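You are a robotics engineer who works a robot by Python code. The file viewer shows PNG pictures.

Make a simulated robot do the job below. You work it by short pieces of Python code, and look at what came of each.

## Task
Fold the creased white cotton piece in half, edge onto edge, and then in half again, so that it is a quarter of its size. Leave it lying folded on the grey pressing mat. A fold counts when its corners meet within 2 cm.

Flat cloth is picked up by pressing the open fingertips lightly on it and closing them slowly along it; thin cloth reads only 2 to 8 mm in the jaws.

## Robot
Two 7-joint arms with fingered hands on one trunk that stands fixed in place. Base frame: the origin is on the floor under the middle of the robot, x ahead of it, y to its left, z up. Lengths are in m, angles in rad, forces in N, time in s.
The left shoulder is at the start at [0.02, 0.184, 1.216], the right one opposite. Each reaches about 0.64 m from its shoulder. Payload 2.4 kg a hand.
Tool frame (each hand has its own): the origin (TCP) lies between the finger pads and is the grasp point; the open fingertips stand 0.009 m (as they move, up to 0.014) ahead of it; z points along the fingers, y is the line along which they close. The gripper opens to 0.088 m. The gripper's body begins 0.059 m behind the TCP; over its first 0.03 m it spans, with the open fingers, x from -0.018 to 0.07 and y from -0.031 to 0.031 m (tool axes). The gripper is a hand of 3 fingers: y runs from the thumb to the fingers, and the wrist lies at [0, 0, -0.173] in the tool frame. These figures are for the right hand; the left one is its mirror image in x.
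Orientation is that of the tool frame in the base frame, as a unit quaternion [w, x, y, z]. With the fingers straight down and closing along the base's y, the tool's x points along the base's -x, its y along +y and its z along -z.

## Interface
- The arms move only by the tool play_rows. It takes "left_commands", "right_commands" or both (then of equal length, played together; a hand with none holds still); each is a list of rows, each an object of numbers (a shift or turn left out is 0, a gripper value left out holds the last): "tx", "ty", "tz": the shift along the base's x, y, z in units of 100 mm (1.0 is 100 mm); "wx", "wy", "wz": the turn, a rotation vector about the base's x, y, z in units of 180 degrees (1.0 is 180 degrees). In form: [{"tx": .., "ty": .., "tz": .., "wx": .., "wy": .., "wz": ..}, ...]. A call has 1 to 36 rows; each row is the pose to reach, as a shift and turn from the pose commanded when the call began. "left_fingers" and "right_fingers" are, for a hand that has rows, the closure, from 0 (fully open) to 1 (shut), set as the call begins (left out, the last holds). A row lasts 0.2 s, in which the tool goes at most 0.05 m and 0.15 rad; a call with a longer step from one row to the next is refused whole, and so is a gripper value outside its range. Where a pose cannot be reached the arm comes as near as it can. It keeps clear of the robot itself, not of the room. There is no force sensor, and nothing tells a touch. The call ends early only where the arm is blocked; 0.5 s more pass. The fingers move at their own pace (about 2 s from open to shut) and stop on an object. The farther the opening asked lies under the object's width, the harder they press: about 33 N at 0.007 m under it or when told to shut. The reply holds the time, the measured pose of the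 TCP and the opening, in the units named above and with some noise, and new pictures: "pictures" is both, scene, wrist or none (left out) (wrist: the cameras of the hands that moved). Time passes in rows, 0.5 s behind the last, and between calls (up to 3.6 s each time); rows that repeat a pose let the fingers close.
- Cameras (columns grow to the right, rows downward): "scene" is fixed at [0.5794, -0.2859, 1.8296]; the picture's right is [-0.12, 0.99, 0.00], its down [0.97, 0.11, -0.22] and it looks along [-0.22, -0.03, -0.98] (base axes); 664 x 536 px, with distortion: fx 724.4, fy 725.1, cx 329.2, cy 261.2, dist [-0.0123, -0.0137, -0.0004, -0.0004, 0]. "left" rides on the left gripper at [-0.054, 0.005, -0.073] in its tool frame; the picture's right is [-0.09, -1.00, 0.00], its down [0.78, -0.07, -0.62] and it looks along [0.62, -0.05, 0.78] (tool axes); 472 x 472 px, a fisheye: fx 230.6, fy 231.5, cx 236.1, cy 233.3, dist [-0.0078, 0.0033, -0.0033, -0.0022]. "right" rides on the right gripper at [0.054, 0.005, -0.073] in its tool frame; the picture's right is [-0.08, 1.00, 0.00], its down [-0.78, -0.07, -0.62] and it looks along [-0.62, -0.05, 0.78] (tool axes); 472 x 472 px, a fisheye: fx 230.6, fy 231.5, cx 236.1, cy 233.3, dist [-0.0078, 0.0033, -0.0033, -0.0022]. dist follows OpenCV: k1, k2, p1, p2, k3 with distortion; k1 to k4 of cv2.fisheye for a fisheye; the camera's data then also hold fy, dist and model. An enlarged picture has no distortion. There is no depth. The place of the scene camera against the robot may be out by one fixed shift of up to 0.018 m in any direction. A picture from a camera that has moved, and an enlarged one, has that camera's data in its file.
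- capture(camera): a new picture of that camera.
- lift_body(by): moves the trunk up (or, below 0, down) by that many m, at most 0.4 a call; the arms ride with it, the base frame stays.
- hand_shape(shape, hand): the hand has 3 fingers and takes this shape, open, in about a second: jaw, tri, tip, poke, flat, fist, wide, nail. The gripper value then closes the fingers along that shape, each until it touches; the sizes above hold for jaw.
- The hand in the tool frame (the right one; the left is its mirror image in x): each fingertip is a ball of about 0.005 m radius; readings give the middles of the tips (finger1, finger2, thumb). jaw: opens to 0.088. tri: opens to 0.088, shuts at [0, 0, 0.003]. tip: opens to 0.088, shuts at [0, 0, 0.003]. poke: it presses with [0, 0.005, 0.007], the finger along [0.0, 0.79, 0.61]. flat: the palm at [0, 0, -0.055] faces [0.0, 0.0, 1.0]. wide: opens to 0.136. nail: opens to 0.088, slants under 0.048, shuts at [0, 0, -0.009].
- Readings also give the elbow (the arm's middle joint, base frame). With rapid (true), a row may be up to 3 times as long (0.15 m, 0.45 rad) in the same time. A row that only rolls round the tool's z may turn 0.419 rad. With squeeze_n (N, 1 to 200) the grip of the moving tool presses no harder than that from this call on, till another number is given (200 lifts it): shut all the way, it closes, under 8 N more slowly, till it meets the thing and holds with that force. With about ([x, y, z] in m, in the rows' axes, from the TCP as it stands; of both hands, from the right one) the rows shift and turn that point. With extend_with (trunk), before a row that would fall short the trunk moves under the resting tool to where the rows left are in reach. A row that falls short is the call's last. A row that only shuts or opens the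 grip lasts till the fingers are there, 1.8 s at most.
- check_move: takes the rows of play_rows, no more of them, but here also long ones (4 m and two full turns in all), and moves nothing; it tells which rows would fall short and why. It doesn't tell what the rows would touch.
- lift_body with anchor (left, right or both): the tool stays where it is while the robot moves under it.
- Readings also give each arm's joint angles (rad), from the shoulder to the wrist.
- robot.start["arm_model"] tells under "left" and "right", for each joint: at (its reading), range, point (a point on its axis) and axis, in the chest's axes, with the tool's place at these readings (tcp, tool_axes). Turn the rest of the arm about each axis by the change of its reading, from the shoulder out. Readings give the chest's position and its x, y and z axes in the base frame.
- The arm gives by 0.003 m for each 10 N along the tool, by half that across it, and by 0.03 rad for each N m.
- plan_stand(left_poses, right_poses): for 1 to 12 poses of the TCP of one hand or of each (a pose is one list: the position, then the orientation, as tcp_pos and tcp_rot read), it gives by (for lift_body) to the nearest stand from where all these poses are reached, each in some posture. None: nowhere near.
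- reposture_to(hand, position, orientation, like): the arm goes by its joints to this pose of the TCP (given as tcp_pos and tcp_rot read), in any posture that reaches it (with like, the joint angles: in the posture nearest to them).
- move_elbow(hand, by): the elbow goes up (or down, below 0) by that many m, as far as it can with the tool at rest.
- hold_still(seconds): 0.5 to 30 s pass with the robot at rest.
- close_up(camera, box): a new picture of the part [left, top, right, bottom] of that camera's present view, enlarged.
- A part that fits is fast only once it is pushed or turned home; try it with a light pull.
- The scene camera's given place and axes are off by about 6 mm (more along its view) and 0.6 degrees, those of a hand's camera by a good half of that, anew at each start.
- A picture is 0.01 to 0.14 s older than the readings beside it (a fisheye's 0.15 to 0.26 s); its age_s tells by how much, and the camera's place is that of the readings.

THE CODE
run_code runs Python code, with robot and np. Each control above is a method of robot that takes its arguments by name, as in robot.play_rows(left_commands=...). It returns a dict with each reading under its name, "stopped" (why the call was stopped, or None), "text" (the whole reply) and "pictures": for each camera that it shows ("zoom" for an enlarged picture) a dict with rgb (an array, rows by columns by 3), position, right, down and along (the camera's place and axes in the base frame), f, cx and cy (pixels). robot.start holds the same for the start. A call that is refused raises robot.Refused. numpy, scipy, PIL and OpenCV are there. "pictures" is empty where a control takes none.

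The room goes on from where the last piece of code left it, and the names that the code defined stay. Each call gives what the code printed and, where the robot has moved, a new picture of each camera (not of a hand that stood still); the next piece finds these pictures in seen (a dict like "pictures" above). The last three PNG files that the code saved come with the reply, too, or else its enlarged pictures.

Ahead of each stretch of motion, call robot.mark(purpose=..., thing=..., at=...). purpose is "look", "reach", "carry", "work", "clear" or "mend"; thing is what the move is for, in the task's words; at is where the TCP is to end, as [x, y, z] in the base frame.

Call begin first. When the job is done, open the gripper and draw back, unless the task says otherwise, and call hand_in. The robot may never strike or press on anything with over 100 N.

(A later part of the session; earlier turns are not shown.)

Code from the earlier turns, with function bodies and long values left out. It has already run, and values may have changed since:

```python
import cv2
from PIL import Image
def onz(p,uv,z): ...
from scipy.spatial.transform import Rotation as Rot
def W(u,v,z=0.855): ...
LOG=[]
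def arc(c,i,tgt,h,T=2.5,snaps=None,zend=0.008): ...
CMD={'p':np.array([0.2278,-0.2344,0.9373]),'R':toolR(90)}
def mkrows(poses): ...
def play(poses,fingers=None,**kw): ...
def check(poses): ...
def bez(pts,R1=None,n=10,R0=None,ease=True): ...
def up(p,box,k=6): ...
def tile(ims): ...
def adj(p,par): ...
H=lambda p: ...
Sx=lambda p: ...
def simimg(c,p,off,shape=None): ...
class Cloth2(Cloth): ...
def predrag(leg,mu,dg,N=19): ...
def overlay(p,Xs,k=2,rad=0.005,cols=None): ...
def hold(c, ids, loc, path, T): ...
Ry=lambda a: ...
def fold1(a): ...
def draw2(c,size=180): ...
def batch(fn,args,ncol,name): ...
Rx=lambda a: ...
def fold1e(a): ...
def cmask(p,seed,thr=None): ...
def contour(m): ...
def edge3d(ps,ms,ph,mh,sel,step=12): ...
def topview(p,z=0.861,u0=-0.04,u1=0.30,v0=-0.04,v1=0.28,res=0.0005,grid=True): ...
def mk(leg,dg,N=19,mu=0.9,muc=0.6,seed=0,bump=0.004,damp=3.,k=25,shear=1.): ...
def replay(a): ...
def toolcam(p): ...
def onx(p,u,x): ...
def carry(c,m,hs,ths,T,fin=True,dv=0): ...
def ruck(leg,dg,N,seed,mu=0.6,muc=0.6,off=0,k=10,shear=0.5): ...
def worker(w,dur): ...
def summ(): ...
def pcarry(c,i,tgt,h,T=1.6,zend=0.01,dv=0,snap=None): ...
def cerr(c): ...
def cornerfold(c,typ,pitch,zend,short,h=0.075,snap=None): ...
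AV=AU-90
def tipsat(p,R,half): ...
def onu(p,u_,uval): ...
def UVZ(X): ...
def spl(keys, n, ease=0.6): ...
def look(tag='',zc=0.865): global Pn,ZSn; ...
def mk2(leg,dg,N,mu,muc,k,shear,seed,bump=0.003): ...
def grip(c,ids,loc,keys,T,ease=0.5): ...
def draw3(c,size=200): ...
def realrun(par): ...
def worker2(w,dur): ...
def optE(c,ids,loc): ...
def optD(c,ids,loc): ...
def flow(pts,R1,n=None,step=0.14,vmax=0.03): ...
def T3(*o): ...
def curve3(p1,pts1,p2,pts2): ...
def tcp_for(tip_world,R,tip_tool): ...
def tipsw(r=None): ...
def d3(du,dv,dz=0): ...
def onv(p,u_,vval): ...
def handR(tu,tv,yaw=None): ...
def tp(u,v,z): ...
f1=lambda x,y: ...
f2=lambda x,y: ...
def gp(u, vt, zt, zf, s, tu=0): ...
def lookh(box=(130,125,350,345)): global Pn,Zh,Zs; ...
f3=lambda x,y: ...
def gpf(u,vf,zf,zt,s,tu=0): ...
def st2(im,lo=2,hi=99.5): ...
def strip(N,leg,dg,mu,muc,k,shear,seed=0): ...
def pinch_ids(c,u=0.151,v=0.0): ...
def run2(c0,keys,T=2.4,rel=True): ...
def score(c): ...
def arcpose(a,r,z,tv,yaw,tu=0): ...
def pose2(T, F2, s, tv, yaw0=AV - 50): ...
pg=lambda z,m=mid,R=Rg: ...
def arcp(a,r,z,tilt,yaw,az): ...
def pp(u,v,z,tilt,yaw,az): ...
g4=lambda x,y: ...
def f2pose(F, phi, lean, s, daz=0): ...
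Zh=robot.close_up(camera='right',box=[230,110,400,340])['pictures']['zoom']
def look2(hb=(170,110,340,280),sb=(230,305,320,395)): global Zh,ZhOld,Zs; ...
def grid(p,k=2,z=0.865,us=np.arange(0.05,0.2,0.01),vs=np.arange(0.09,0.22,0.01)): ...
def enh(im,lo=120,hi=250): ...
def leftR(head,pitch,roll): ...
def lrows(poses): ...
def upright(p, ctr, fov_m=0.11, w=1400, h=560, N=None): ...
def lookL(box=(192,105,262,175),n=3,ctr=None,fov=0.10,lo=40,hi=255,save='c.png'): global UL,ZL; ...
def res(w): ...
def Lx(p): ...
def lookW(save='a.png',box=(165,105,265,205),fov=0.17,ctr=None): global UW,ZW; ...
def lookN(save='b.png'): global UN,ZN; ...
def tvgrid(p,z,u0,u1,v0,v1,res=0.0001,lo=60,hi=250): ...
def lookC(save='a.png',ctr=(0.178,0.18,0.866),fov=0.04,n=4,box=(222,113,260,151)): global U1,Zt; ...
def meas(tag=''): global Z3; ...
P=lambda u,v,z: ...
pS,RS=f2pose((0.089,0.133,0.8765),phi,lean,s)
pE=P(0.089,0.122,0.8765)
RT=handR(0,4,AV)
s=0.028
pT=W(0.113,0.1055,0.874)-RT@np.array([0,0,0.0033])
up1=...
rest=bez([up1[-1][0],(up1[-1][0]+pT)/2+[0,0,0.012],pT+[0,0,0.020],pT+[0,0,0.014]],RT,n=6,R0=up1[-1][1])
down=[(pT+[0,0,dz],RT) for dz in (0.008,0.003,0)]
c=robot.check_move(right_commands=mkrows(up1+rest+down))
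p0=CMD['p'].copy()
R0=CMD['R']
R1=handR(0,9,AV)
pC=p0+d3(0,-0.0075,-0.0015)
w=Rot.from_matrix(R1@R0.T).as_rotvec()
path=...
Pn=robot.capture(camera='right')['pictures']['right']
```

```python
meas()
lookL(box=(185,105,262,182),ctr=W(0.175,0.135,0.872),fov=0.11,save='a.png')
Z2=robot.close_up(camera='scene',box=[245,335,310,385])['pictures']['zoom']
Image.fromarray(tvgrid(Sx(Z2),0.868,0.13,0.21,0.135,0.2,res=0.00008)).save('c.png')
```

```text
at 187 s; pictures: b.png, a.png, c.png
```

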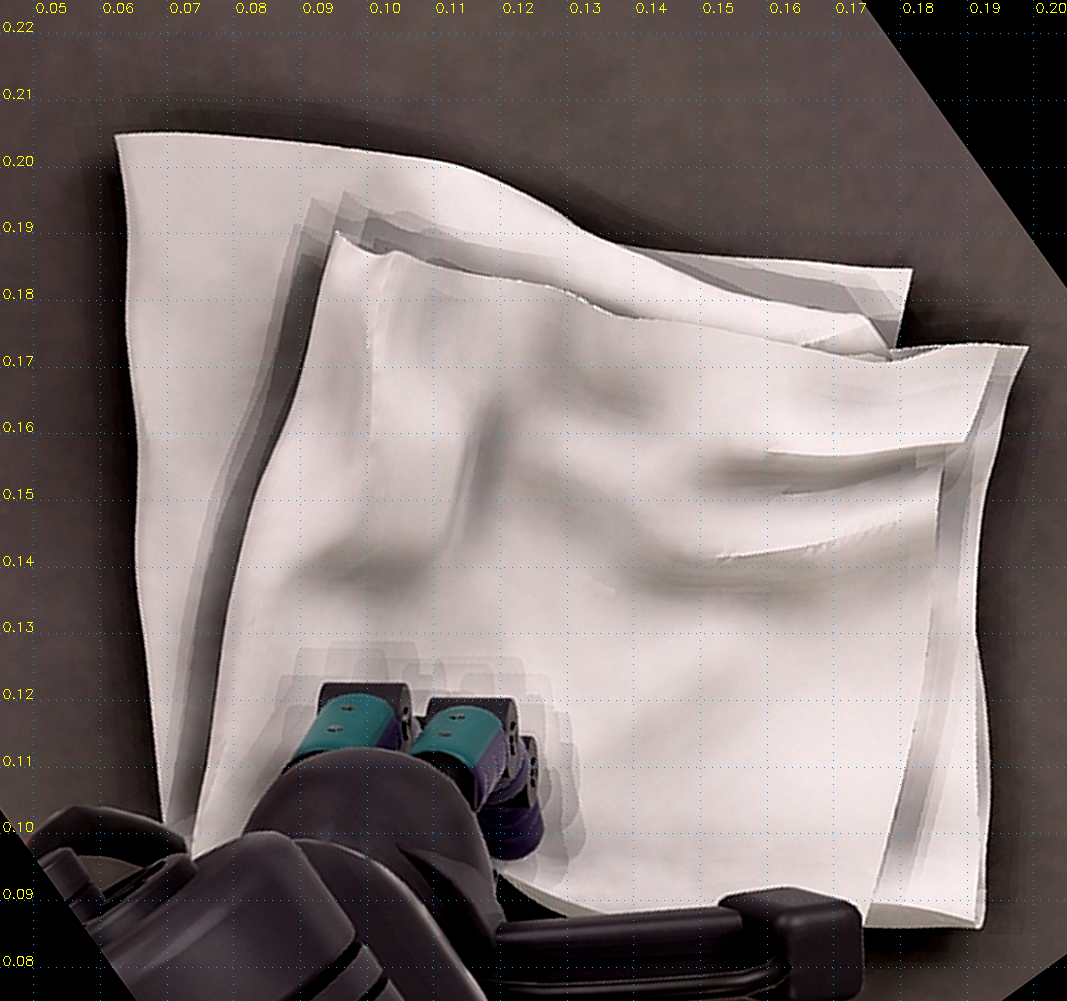

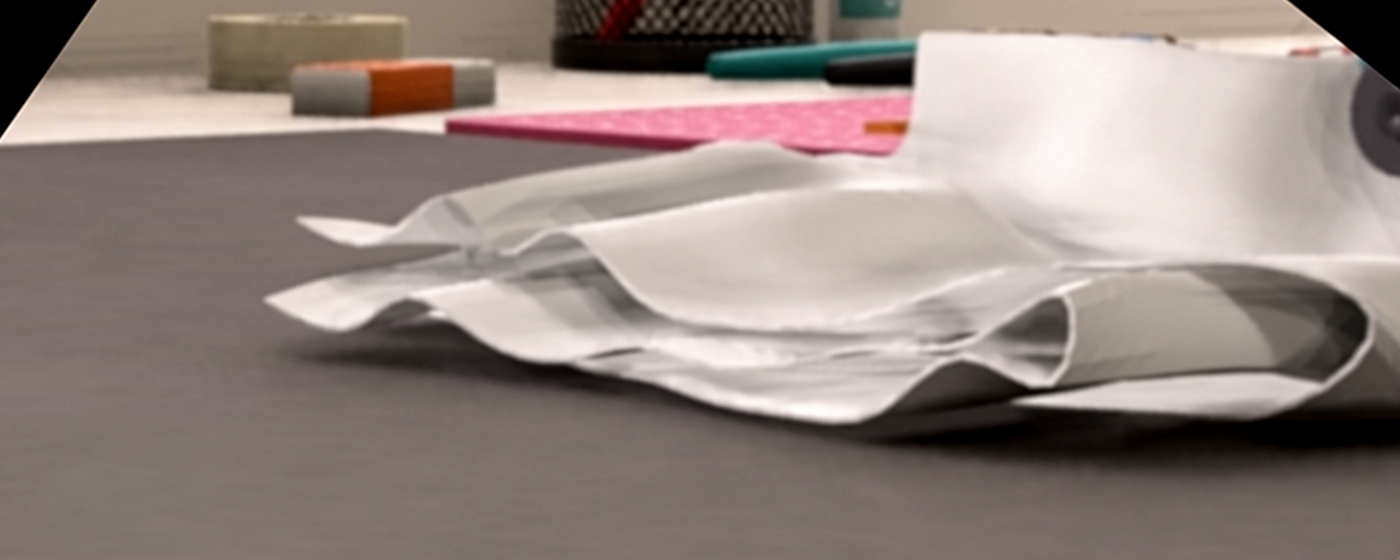

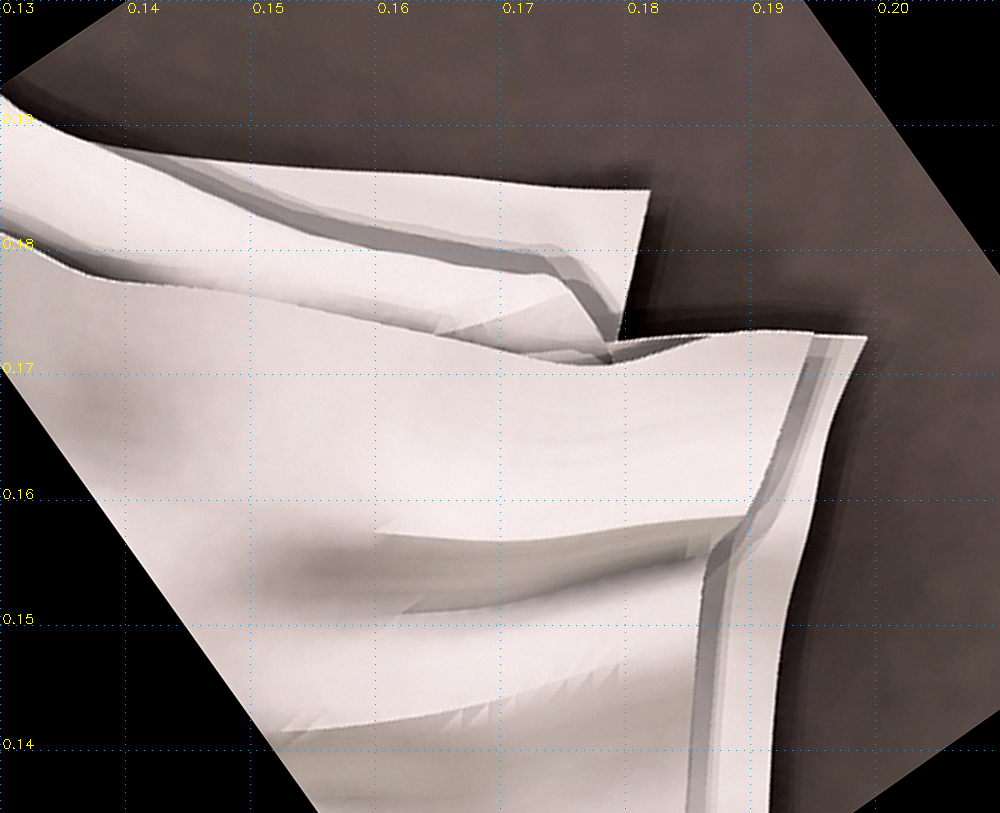

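```python
p0=CMD['p'].copy();R0=CMD['R']
path=[(p0+d3(0,dv,dz),R0) for dv,dz in [(-0.002,0),(-0.006,0.001),(-0.010,0.004),(-0.013,0.010),(-0.014,0.018),(-0.014,0.025)]]
robot.mark(purpose='clear',thing='fold of the white cotton piece',at=[float(x) for x in path[-1][0]])
r=play(path,fingers=0.7)
print('tips',UVZ(tipsw()).round(4))
lookW('a.png',box=(160,105,265,210),fov=0.18)
meas()
lookL(box=(185,105,262,182),ctr=W(0.175,0.14,0.872),fov=0.11)
```

```text
t 188.9 stop None pos [0.4032, -0.3325, 0.9001] rot [0.072, 0.93, 0.36, 0.029] open 0.0263
 tips [[0.0077, 0.0179, 0.0036], [-0.0085, 0.0191, 0.0045], [0.0007, -0.0204, 0.0028]] q [2.293, 0.63, 0.271, 1.389, -0.888, -0.948, 1.038] elbow [0.184, -0.3188, 1.1689] chest [-0.0001, 0.0005, 1.0552]
 err mm [-2.  -1.  -0.7] deg [ 0.15 -0.02  0.13]
tips [[0.1186 0.1014 0.8993]
 [0.1024 0.1027 0.8986]
 [0.1116 0.0634 0.8942]]
at 189 s; pictures: scene, right, a.png, b.png, c.png
```

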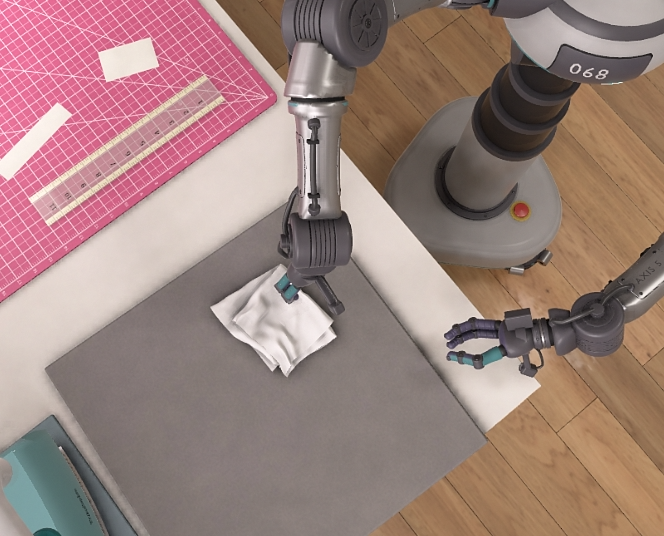

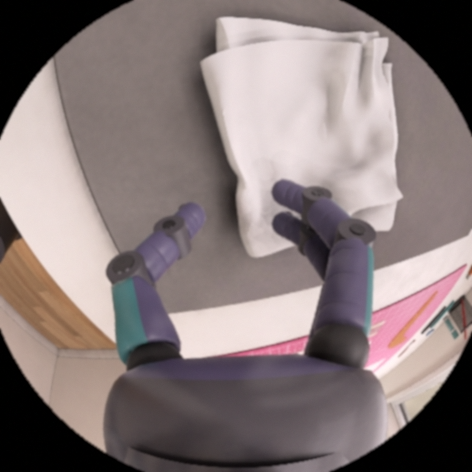

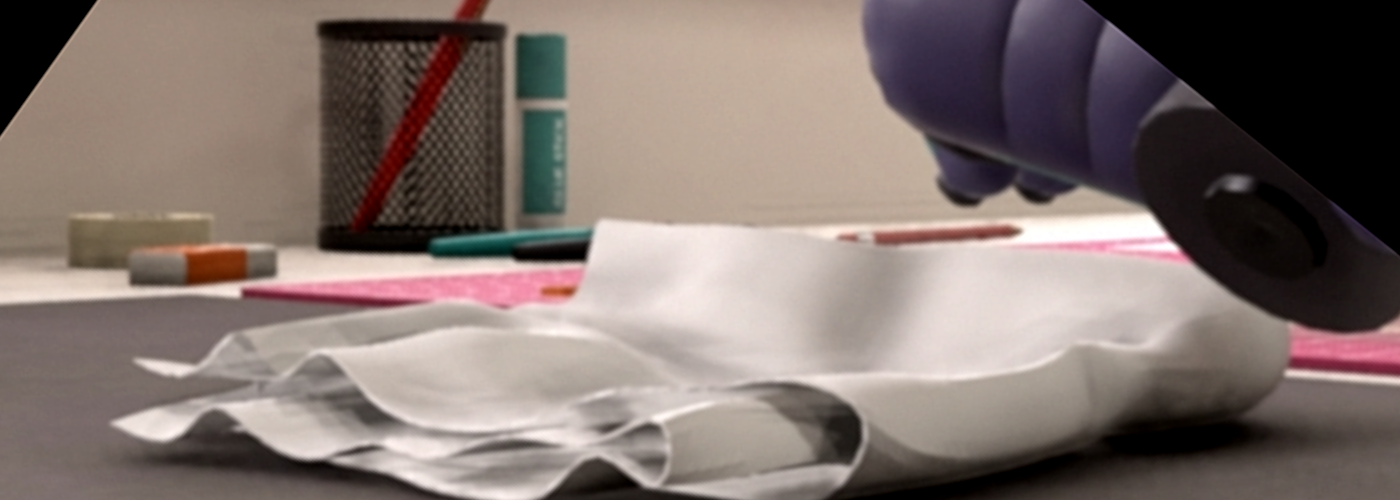

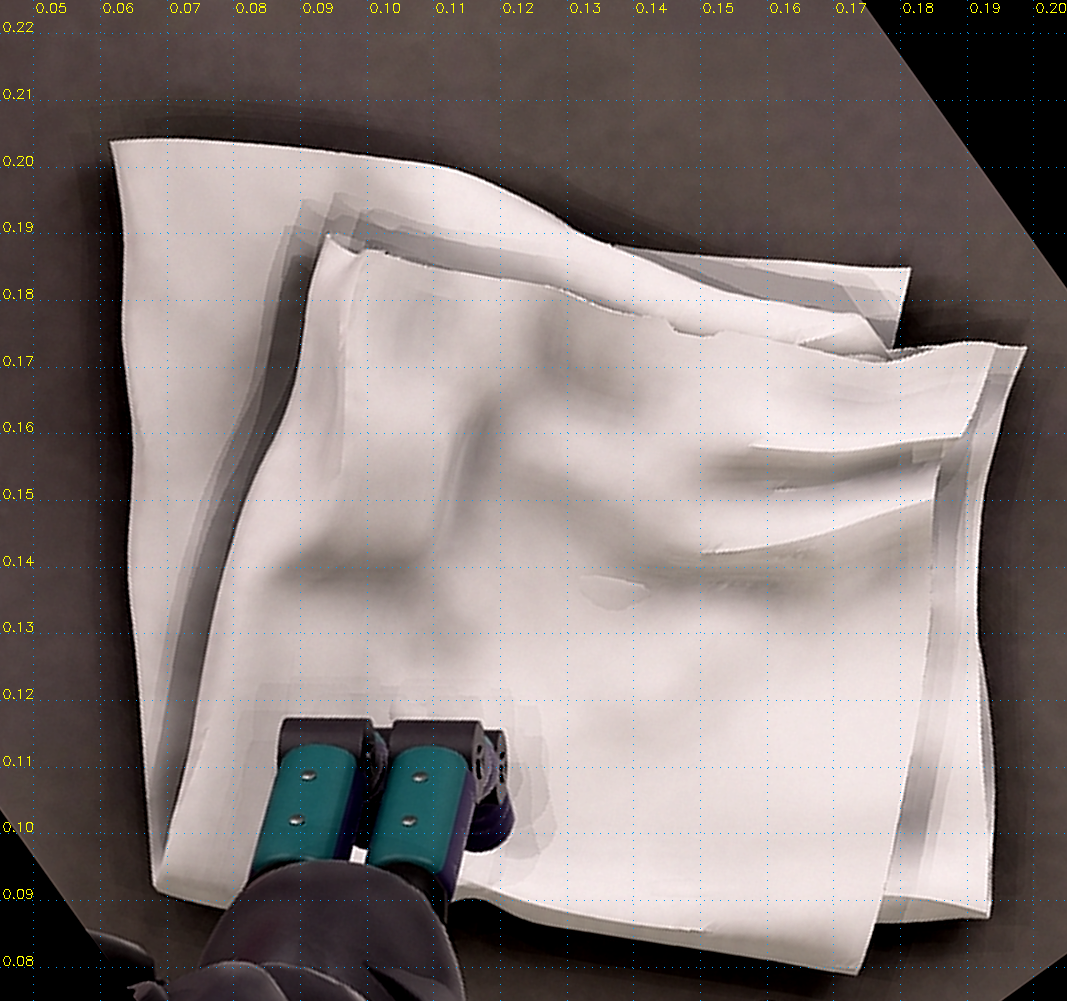

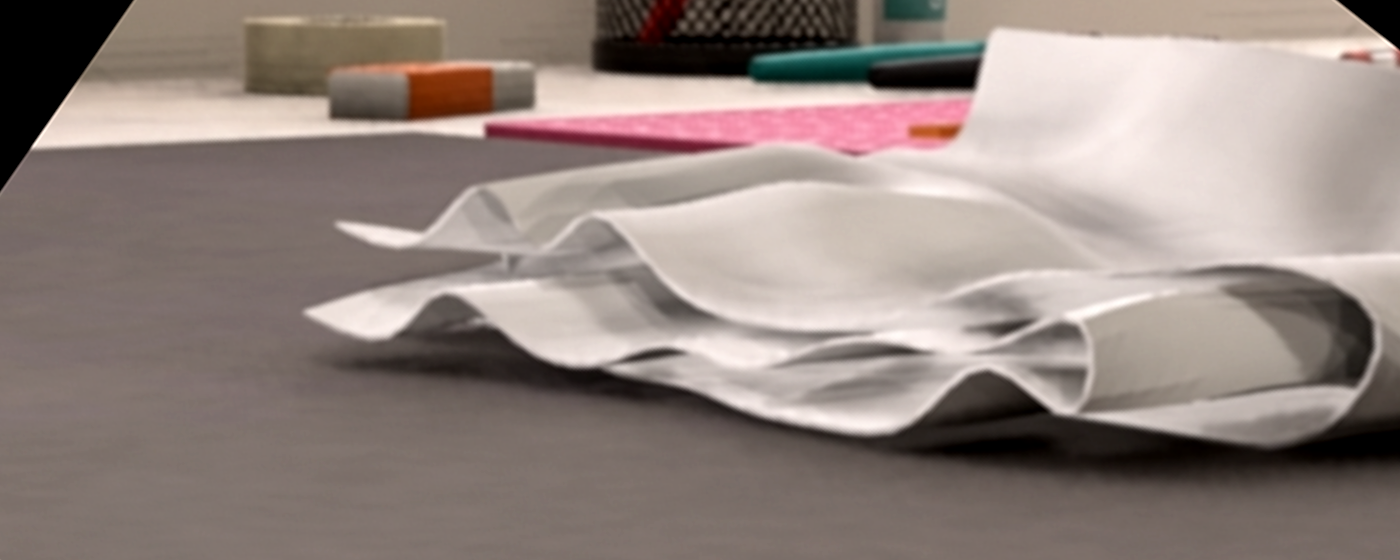

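```python
phi,lean,s=84,33,0.039
P=lambda u,v,z:f2pose((u,v,z),phi,lean,s)[0]
pD,RD=f2pose((0.1705,0.179,0.8675),phi,lean,s)
for q in (pD,P(0.1735,0.192,0.8675)):
    print(UVZ(tipsat(q,RD,s/2)).round(4).tolist(),np.linalg.norm(q-0.173*RD[:,2]-np.array([0.02,-0.184,1.056])))
p0=CMD['p'].copy();pA=pD+[0,0,0.014]
path=bez([p0,(p0+pA)/2+[0,0,0.014],pA+[0,0,0.016],pA],RD,n=15)
for p_,R_ in path: print(UVZ(tipsat(p_,R_,s/2)).round(3).tolist())
c=robot.check_move(right_commands=mkrows(path+[(pD,RD),(P(0.1735,0.192,0.8675),RD)]));print(c['text'][:200])
if 'every row' in c['text']:
    robot.mark(purpose='reach',thing='second-layer corner of the white cotton piece',at=[float(x) for x in pD])
    r=play(path)
    print('tips',UVZ(tipsw()).round(4))
    look2(hb=(190,150,330,290),sb=(235,335,310,395))
    lookC('c.png',ctr=(0.182,0.172,0.87),fov=0.05,box=(215,110,263,158))
```

```text
[[0.1719, 0.1921, 0.8766], [0.1705, 0.1787, 0.8679], [0.21, 0.1813, 0.8723]] 0.4520066946503567
[[0.1749, 0.2051, 0.8766], [0.1735, 0.1917, 0.8679], [0.213, 0.1943, 0.8723]] 0.4644250455284045
[[0.125, 0.11, 0.902], [0.109, 0.109, 0.902], [0.119, 0.071, 0.895]]
[[0.129, 0.118, 0.904], [0.113, 0.116, 0.903], [0.126, 0.079, 0.896]]
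[[0.134, 0.127, 0.905], [0.119, 0.124, 0.904], [0.135, 0.088, 0.897]]
[[0.14, 0.137, 0.906], [0.125, 0.132, 0.904], [0.145, 0.098, 0.898]]
[[0.146, 0.147, 0.907], [0.131, 0.141, 0.904], [0.155, 0.11, 0.898]]
[[0.151, 0.157, 0.908], [0.138, 0.15, 0.904], [0.165, 0.121, 0.898]]
[[0.157, 0.167, 0.907], [0.144, 0.158, 0.903], [0.175, 0.133, 0.898]]
[[0.162, 0.175, 0.907], [0.151, 0.165, 0.901], [0.184, 0.143, 0.897]]
[[0.166, 0.182, 0.905], [0.156, 0.171, 0.899], [0.192, 0.153, 0.896]]
[[0.169, 0.187, 0.903], [0.161, 0.175, 0.896], [0.198, 0.162, 0.895]]
[[0.171, 0.191, 0.901], [0.164, 0.178, 0.893], [0.203, 0.169, 0.893]]
[[0.172, 0.193, 0.898], [0.167, 0.179, 0.89], [0.207, 0.174, 0.891]]
[[0.172, 0.193, 0.895], [0.169, 0.18, 0.887], [0.209, 0.178, 0.889]]
[[0.172, 0.193, 0.893], [0.17, 0.18, 0.884], [0.21, 0.18, 0.888]]
[[0.172, 0.192, 0.891], [0.17, 0.179, 0.882], [0.21, 0.181, 0.886]]
every row is in reach
right fingertips at the last pose, as now bent (base frame): [[0.532, -0.379, 0.875], [0.521, -0.371, 0.867], [0.552, -0.346, 0.872]]
t 192.3 stop None pos [0.5262, -0.3525, 0.8882] rot [0.099, 0.896, -0.342, 0.265] open 0.0263
 tips [[0.0077, 0.0179, 0.0036], [-0.0085, 0.0191, 0.0045], [0.0007, -0.0204, 0.0028]] q [1.871, 0.279, 0.073, 0.71, -0.614, -0.702, 2.402] elbow [0.2474, -0.2466, 1.0997] chest [0.0012, -0.0002, 1.0564]
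 err mm [-2.1 -0.4 -0.6] deg [ 0.25 -0.05  0.08]
tips [[0.1717 0.1909 0.8893]
 [0.1691 0.1779 0.8797]
 [0.2091 0.1805 0.8863]]
at 192 s; pictures: scene, right, a.png, b.png, c.png
```

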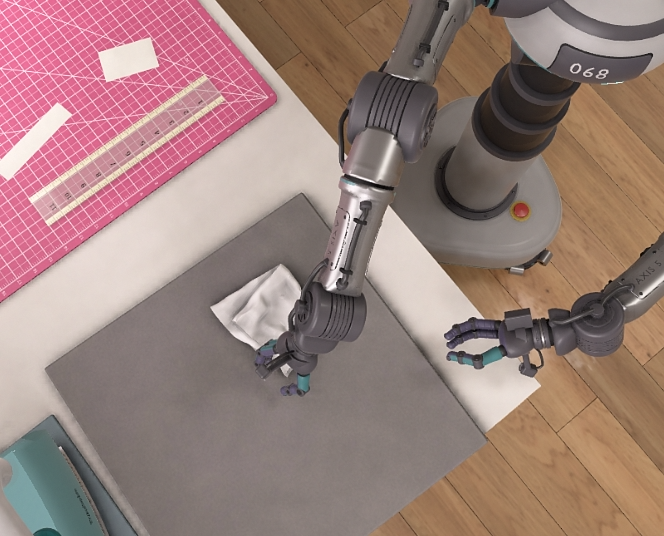

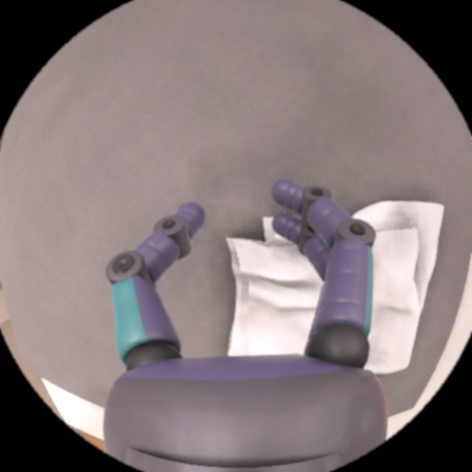

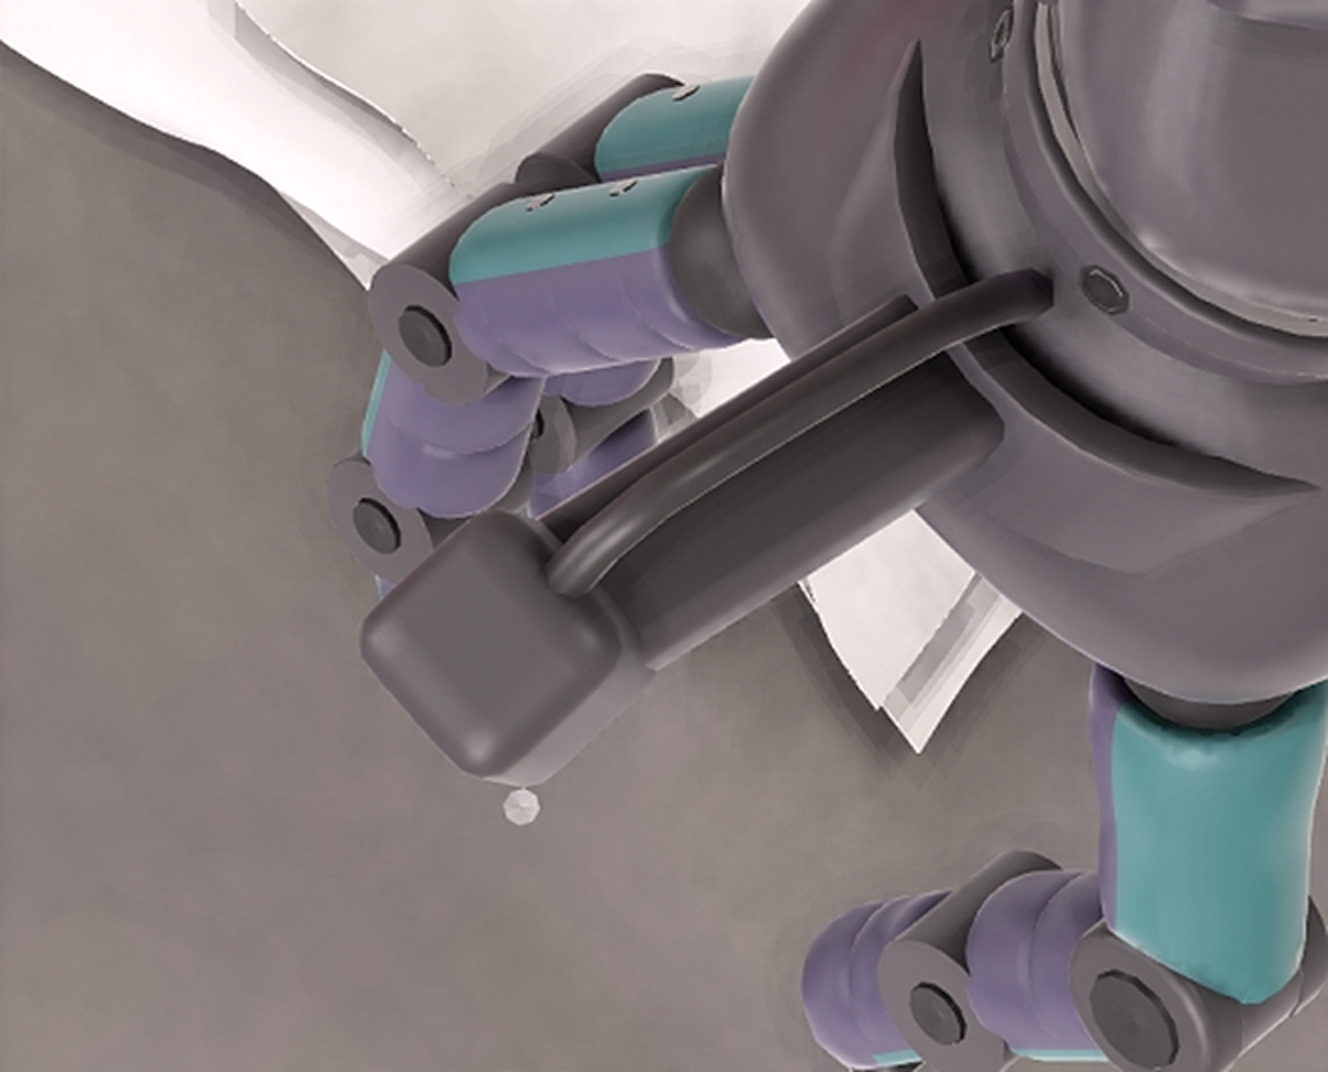

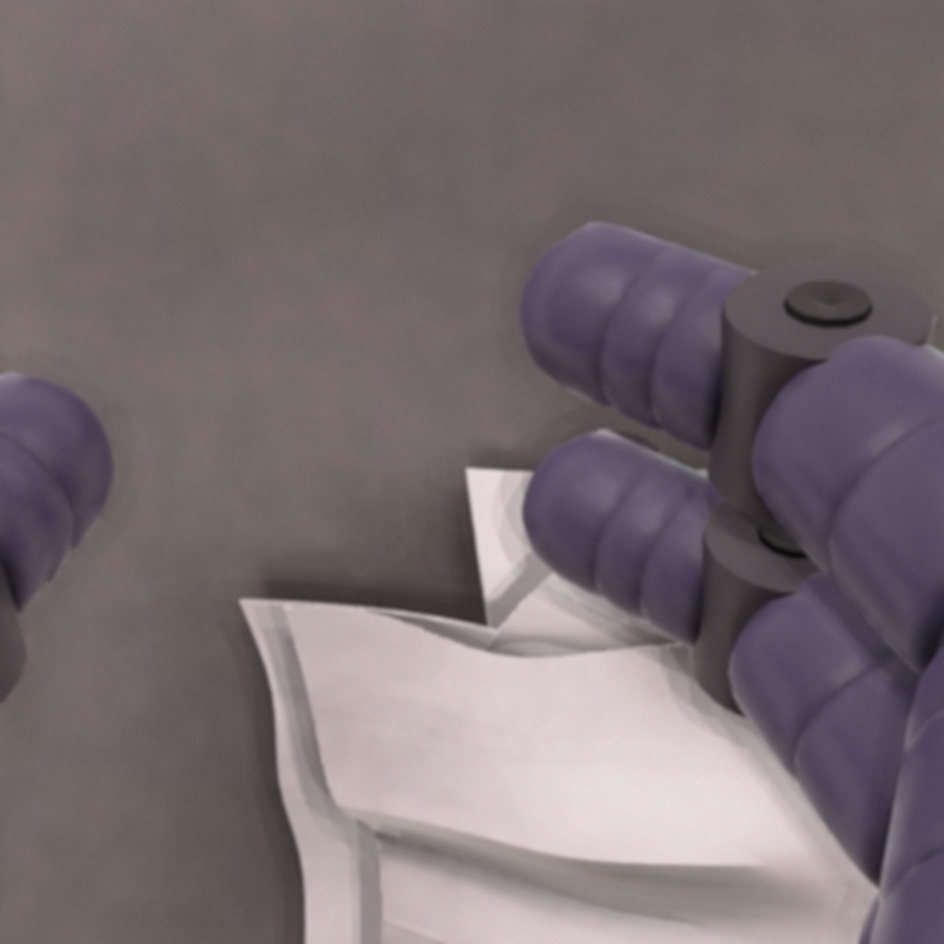

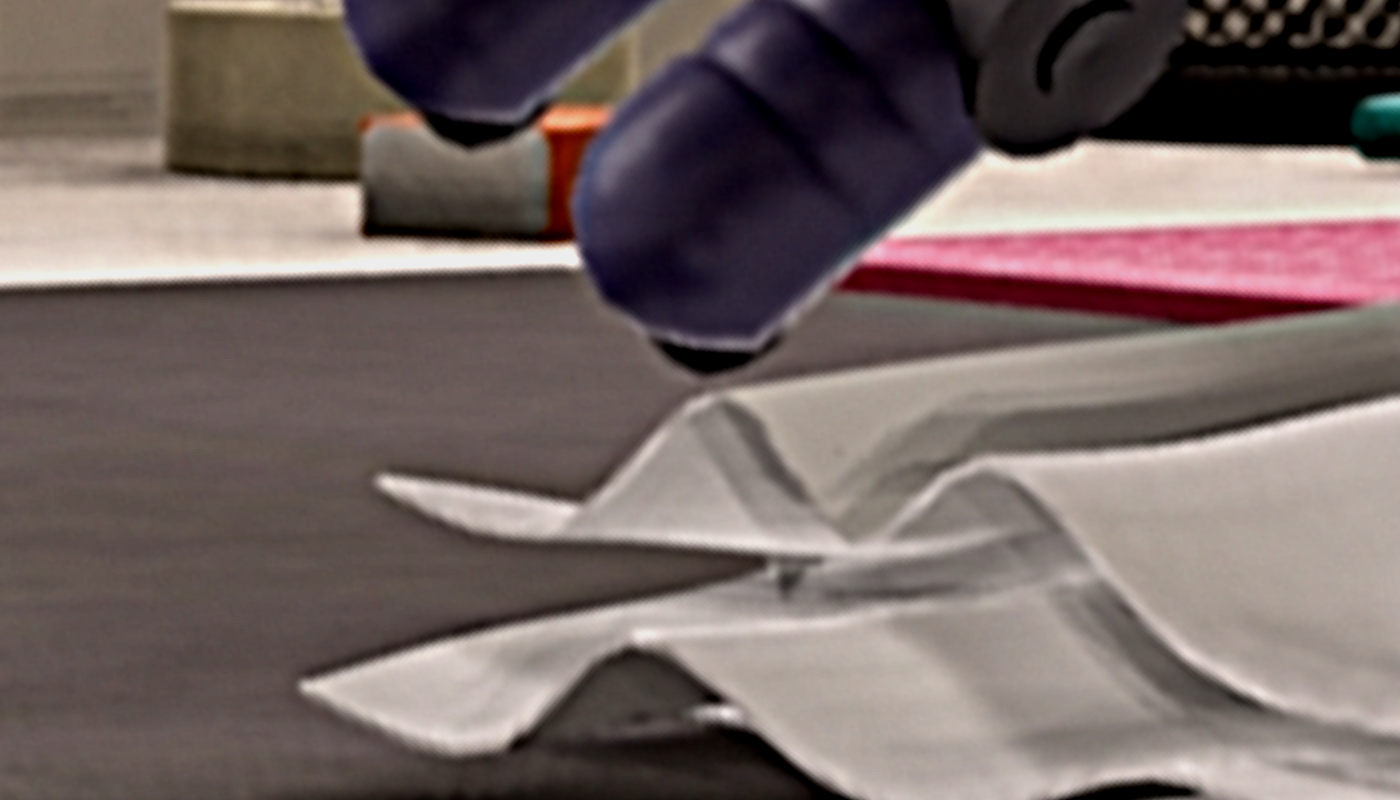

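```python
print('C',UVZ(onz(H(Zh),f2(468,468),0.863)).round(4))
print('A',UVZ(onz(H(Zh),f2(240,599),0.868)).round(4))
print('D edge',UVZ(onz(H(Zh),np.array([f2(550,575),f2(497,630)]),0.869)).round(4))
print('A hem',UVZ(onz(H(Zh),np.array([f2(497,630),f2(600,650)]),0.870)).round(4))
print('B hem',UVZ(onz(H(Zh),np.array([f2(500,655),f2(600,652),f2(690,646)]),0.872)).round(4))
```

```text
C [[0.1778 0.1834 0.863 ]]
A [[0.1959 0.1724 0.868 ]]
D edge [[0.1714 0.1754 0.869 ]
 [0.1753 0.1709 0.869 ]]
A hem [[0.1754 0.171  0.87  ]
 [0.1673 0.1698 0.87  ]]
B hem [[0.1753 0.1694 0.872 ]
 [0.1676 0.1699 0.872 ]
 [0.1608 0.1707 0.872 ]]
at 192 s; pictures: none, as the robot has not moved
```

```python
p0=CMD['p'].copy()
a=P(0.1685,0.1765,0.8690);b=P(0.1715,0.189,0.8680)
path=bez([p0,a+[0,0,0.006],a],n=4)+[(a,RD)]+bez([a,b],n=6)
robot.mark(purpose='work',thing='second-layer corner of the white cotton piece',at=[float(x) for x in b])
r=play(path)
print('tips',UVZ(tipsw()).round(4))
look2(hb=(200,170,340,310),sb=(205,290,320,395))
lookC('c.png',ctr=(0.182,0.172,0.87),fov=0.05,box=(215,110,263,158))
```

```text
t 194.7 stop None pos [0.5342, -0.3575, 0.876] rot [0.1, 0.896, -0.342, 0.264] open 0.0266
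 tips [[0.0077, 0.0179, 0.0036], [-0.0076, 0.0181, 0.0026], [0.0007, -0.0204, 0.0028]] q [1.742, 0.284, 0.12, 0.513, -0.579, -0.761, 2.327] elbow [0.2546, -0.2463, 1.07] chest [0.0008, 0.0, 1.0564]
 err mm [-1.6  1.4  0.7] deg [0.19 0.09 0.04]
tips [[0.1742 0.1999 0.8771]
 [0.1726 0.1866 0.8697]
 [0.2116 0.1896 0.8741]]
at 195 s; pictures: scene, right, a.png, b.png, c.png
```

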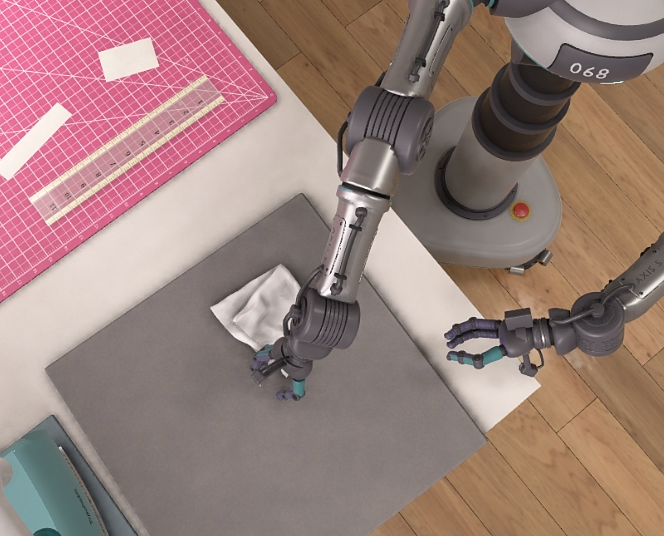

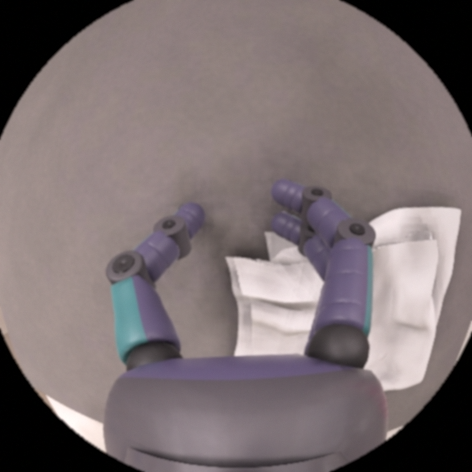

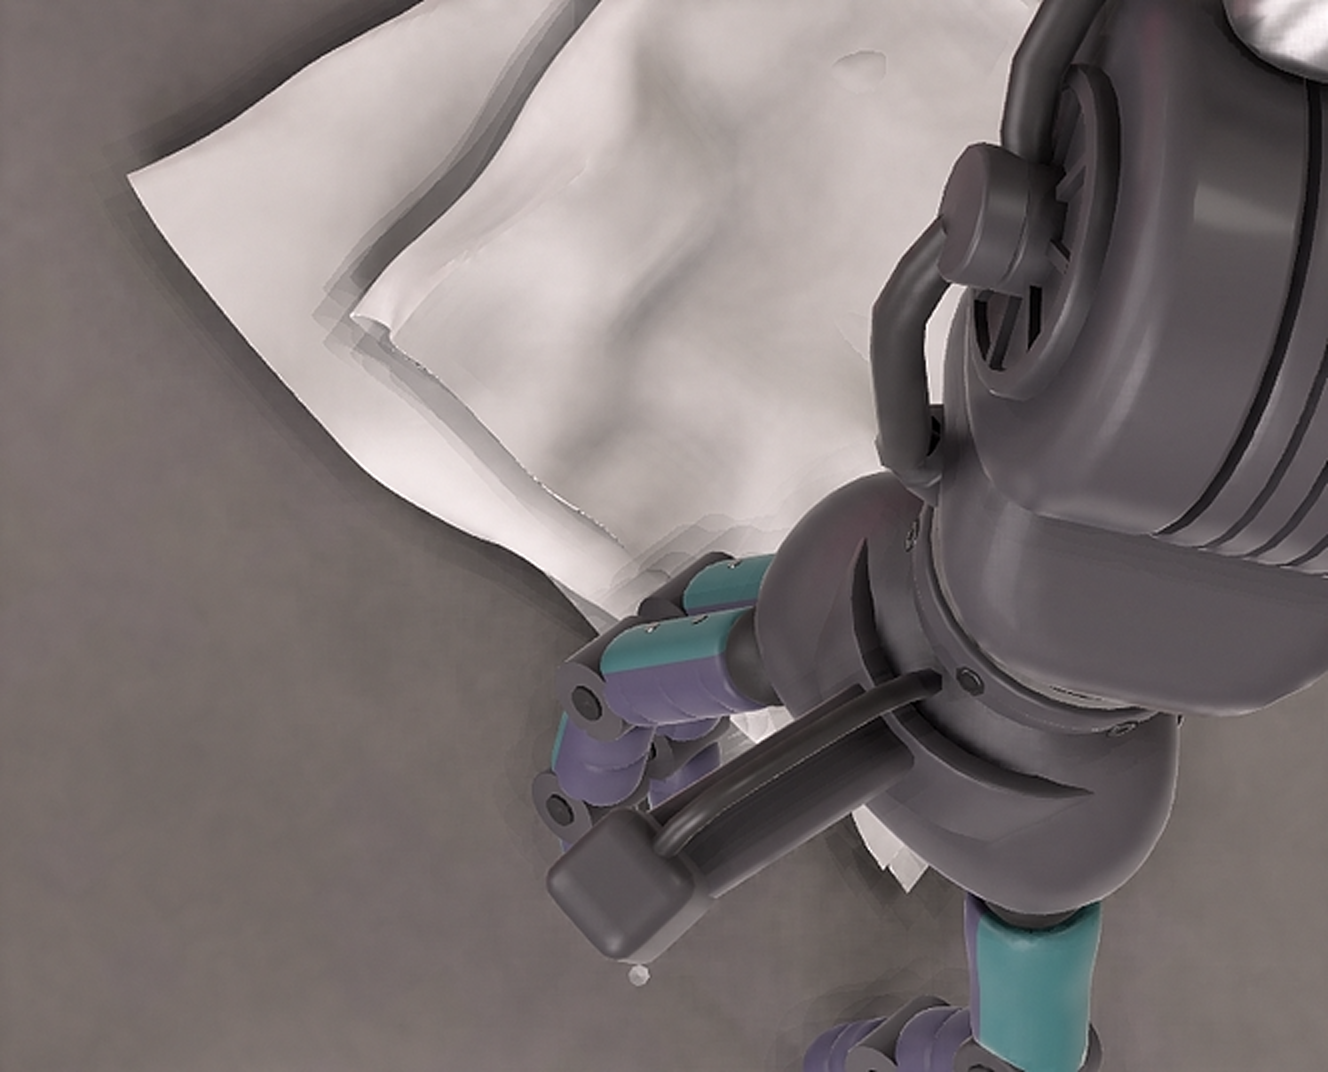

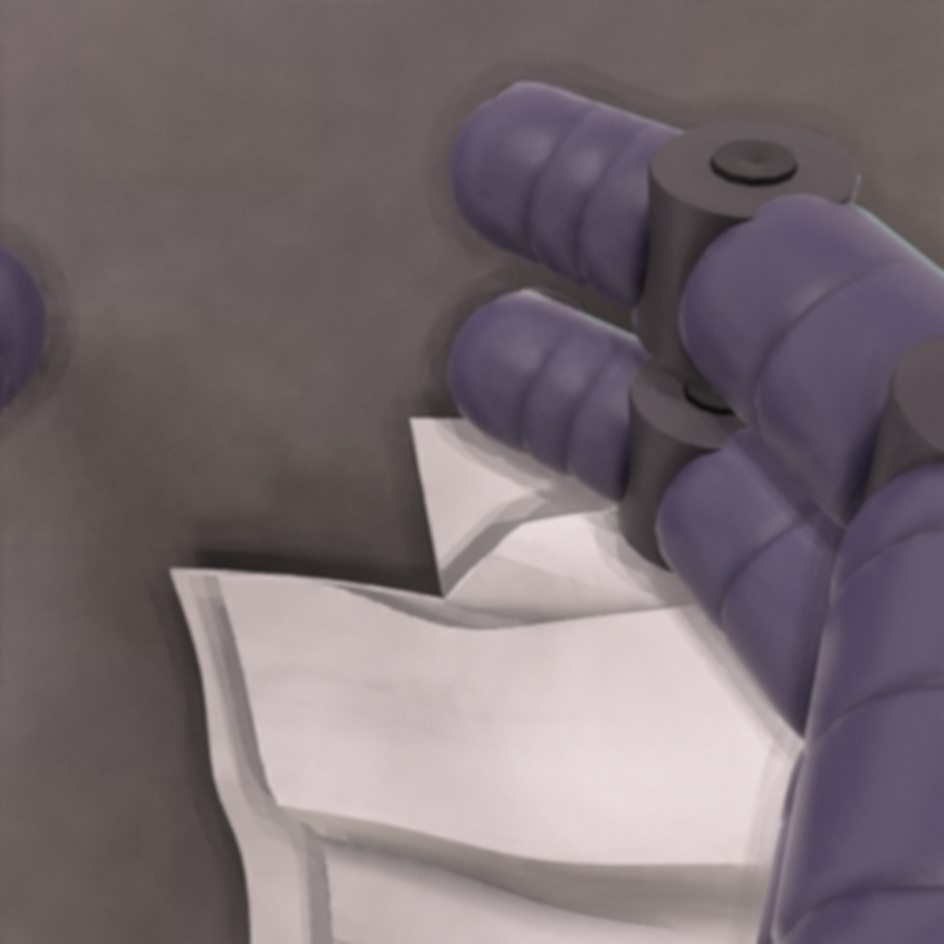

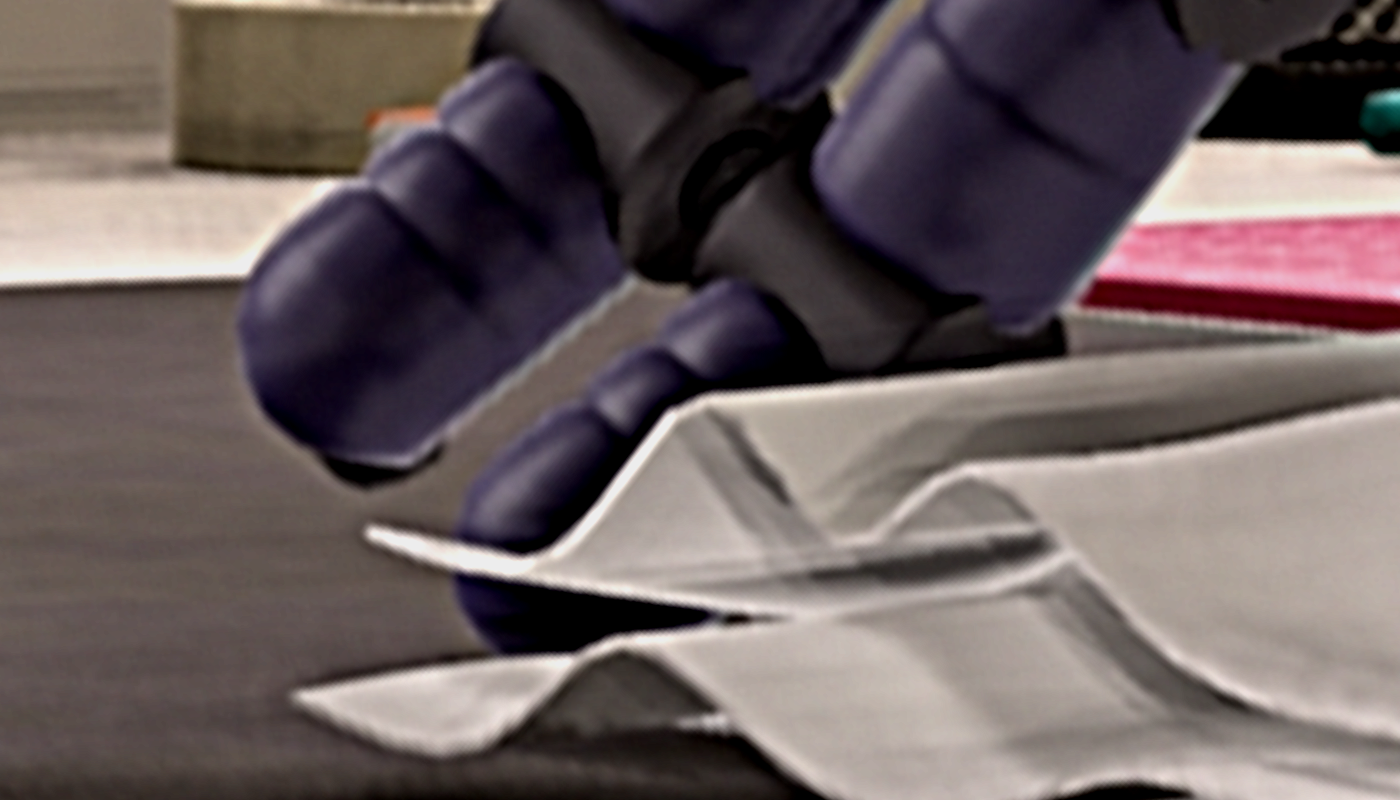

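```python
print(CMD)
meas()
```

```text
{'p': array([ 0.5357822 , -0.35885616,  0.87529246]), 'R': array([[ 6.25251098e-01, -6.66476031e-01,  4.06042811e-01],
       [-5.58953831e-01, -7.45526459e-01, -3.62988862e-01],
       [ 5.44639035e-01,  3.23365404e-16, -8.38670568e-01]])}
at 195 s; pictures: b.png
```

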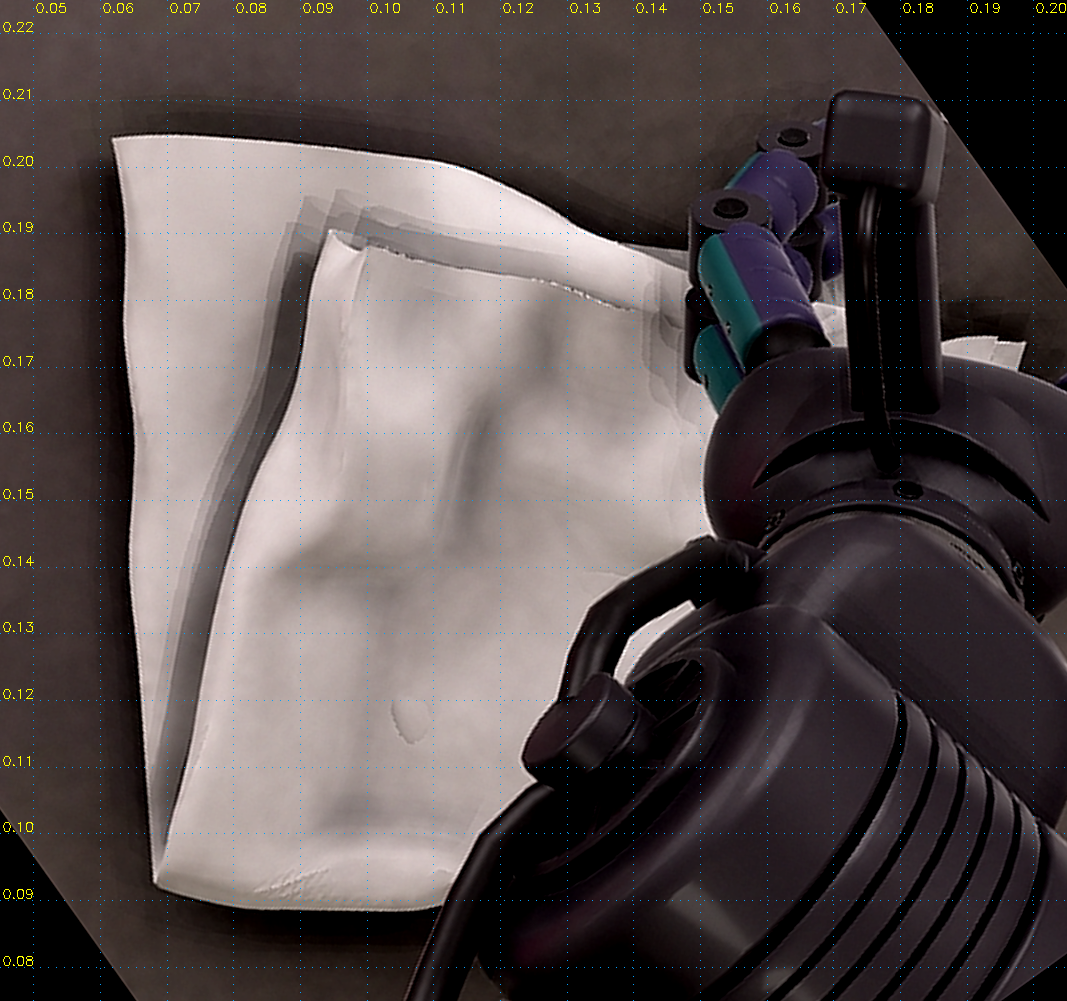

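```python
lookW('a.png')
Pn=robot.capture(camera='right')['pictures']['right']
Image.fromarray(cv2.resize(Pn['rgb'],None,fx=2,fy=2,interpolation=cv2.INTER_CUBIC)).save('b.png')
Ps=robot.capture(camera='scene')['pictures']['scene']
Image.fromarray(cv2.resize(Ps['rgb'],None,fx=2,fy=2,interpolation=cv2.INTER_CUBIC)).save('c.png')
print(LOG[-1]['text'])
```

```text
time_s: 194.7
left_tcp_pos: [0.467, -0.1343, 0.9201]
left_tcp_rot: [-0.159, -0.397, 0.699, -0.573]
left_opening: 0.0172
left_shape: jaw
left_fingertips: [[-0.0079, 0.0143, 0.0043], [0.0077, 0.0136, 0.0034], [0.0003, -0.0146, 0.003]]
left_joint angles: [1.269, 0.014, 1.806, 0.81, 2.299, 0.6, -0.415]
left_elbow: [0.2518, 0.1639, 0.9892]
right_tcp_pos: [0.5342, -0.3575, 0.876]
right_tcp_rot: [0.1, 0.896, -0.342, 0.264]
right_opening: 0.0266
right_shape: jaw
right_fingertips: [[0.0077, 0.0179, 0.0036], [-0.0076, 0.0181, 0.0026], [0.0007, -0.0204, 0.0028]]
right_joint angles: [1.742, 0.284, 0.12, 0.513, -0.579, -0.761, 2.327]
right_elbow: [0.2546, -0.2463, 1.07]
right joints allow a turn about the tool's z of: [0.698, -5.411]
trunk travel left (down, up): [-0.269, 0.561]
chest position: [0.0008, 0.0, 1.0564]
chest axes: [[1.0, 0.0, 0.0], [0.0, 1.0, -0.0001], [0.0, 0.0001, 1.0]]
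at 195 s; pictures: a.png, b.png, c.png
```

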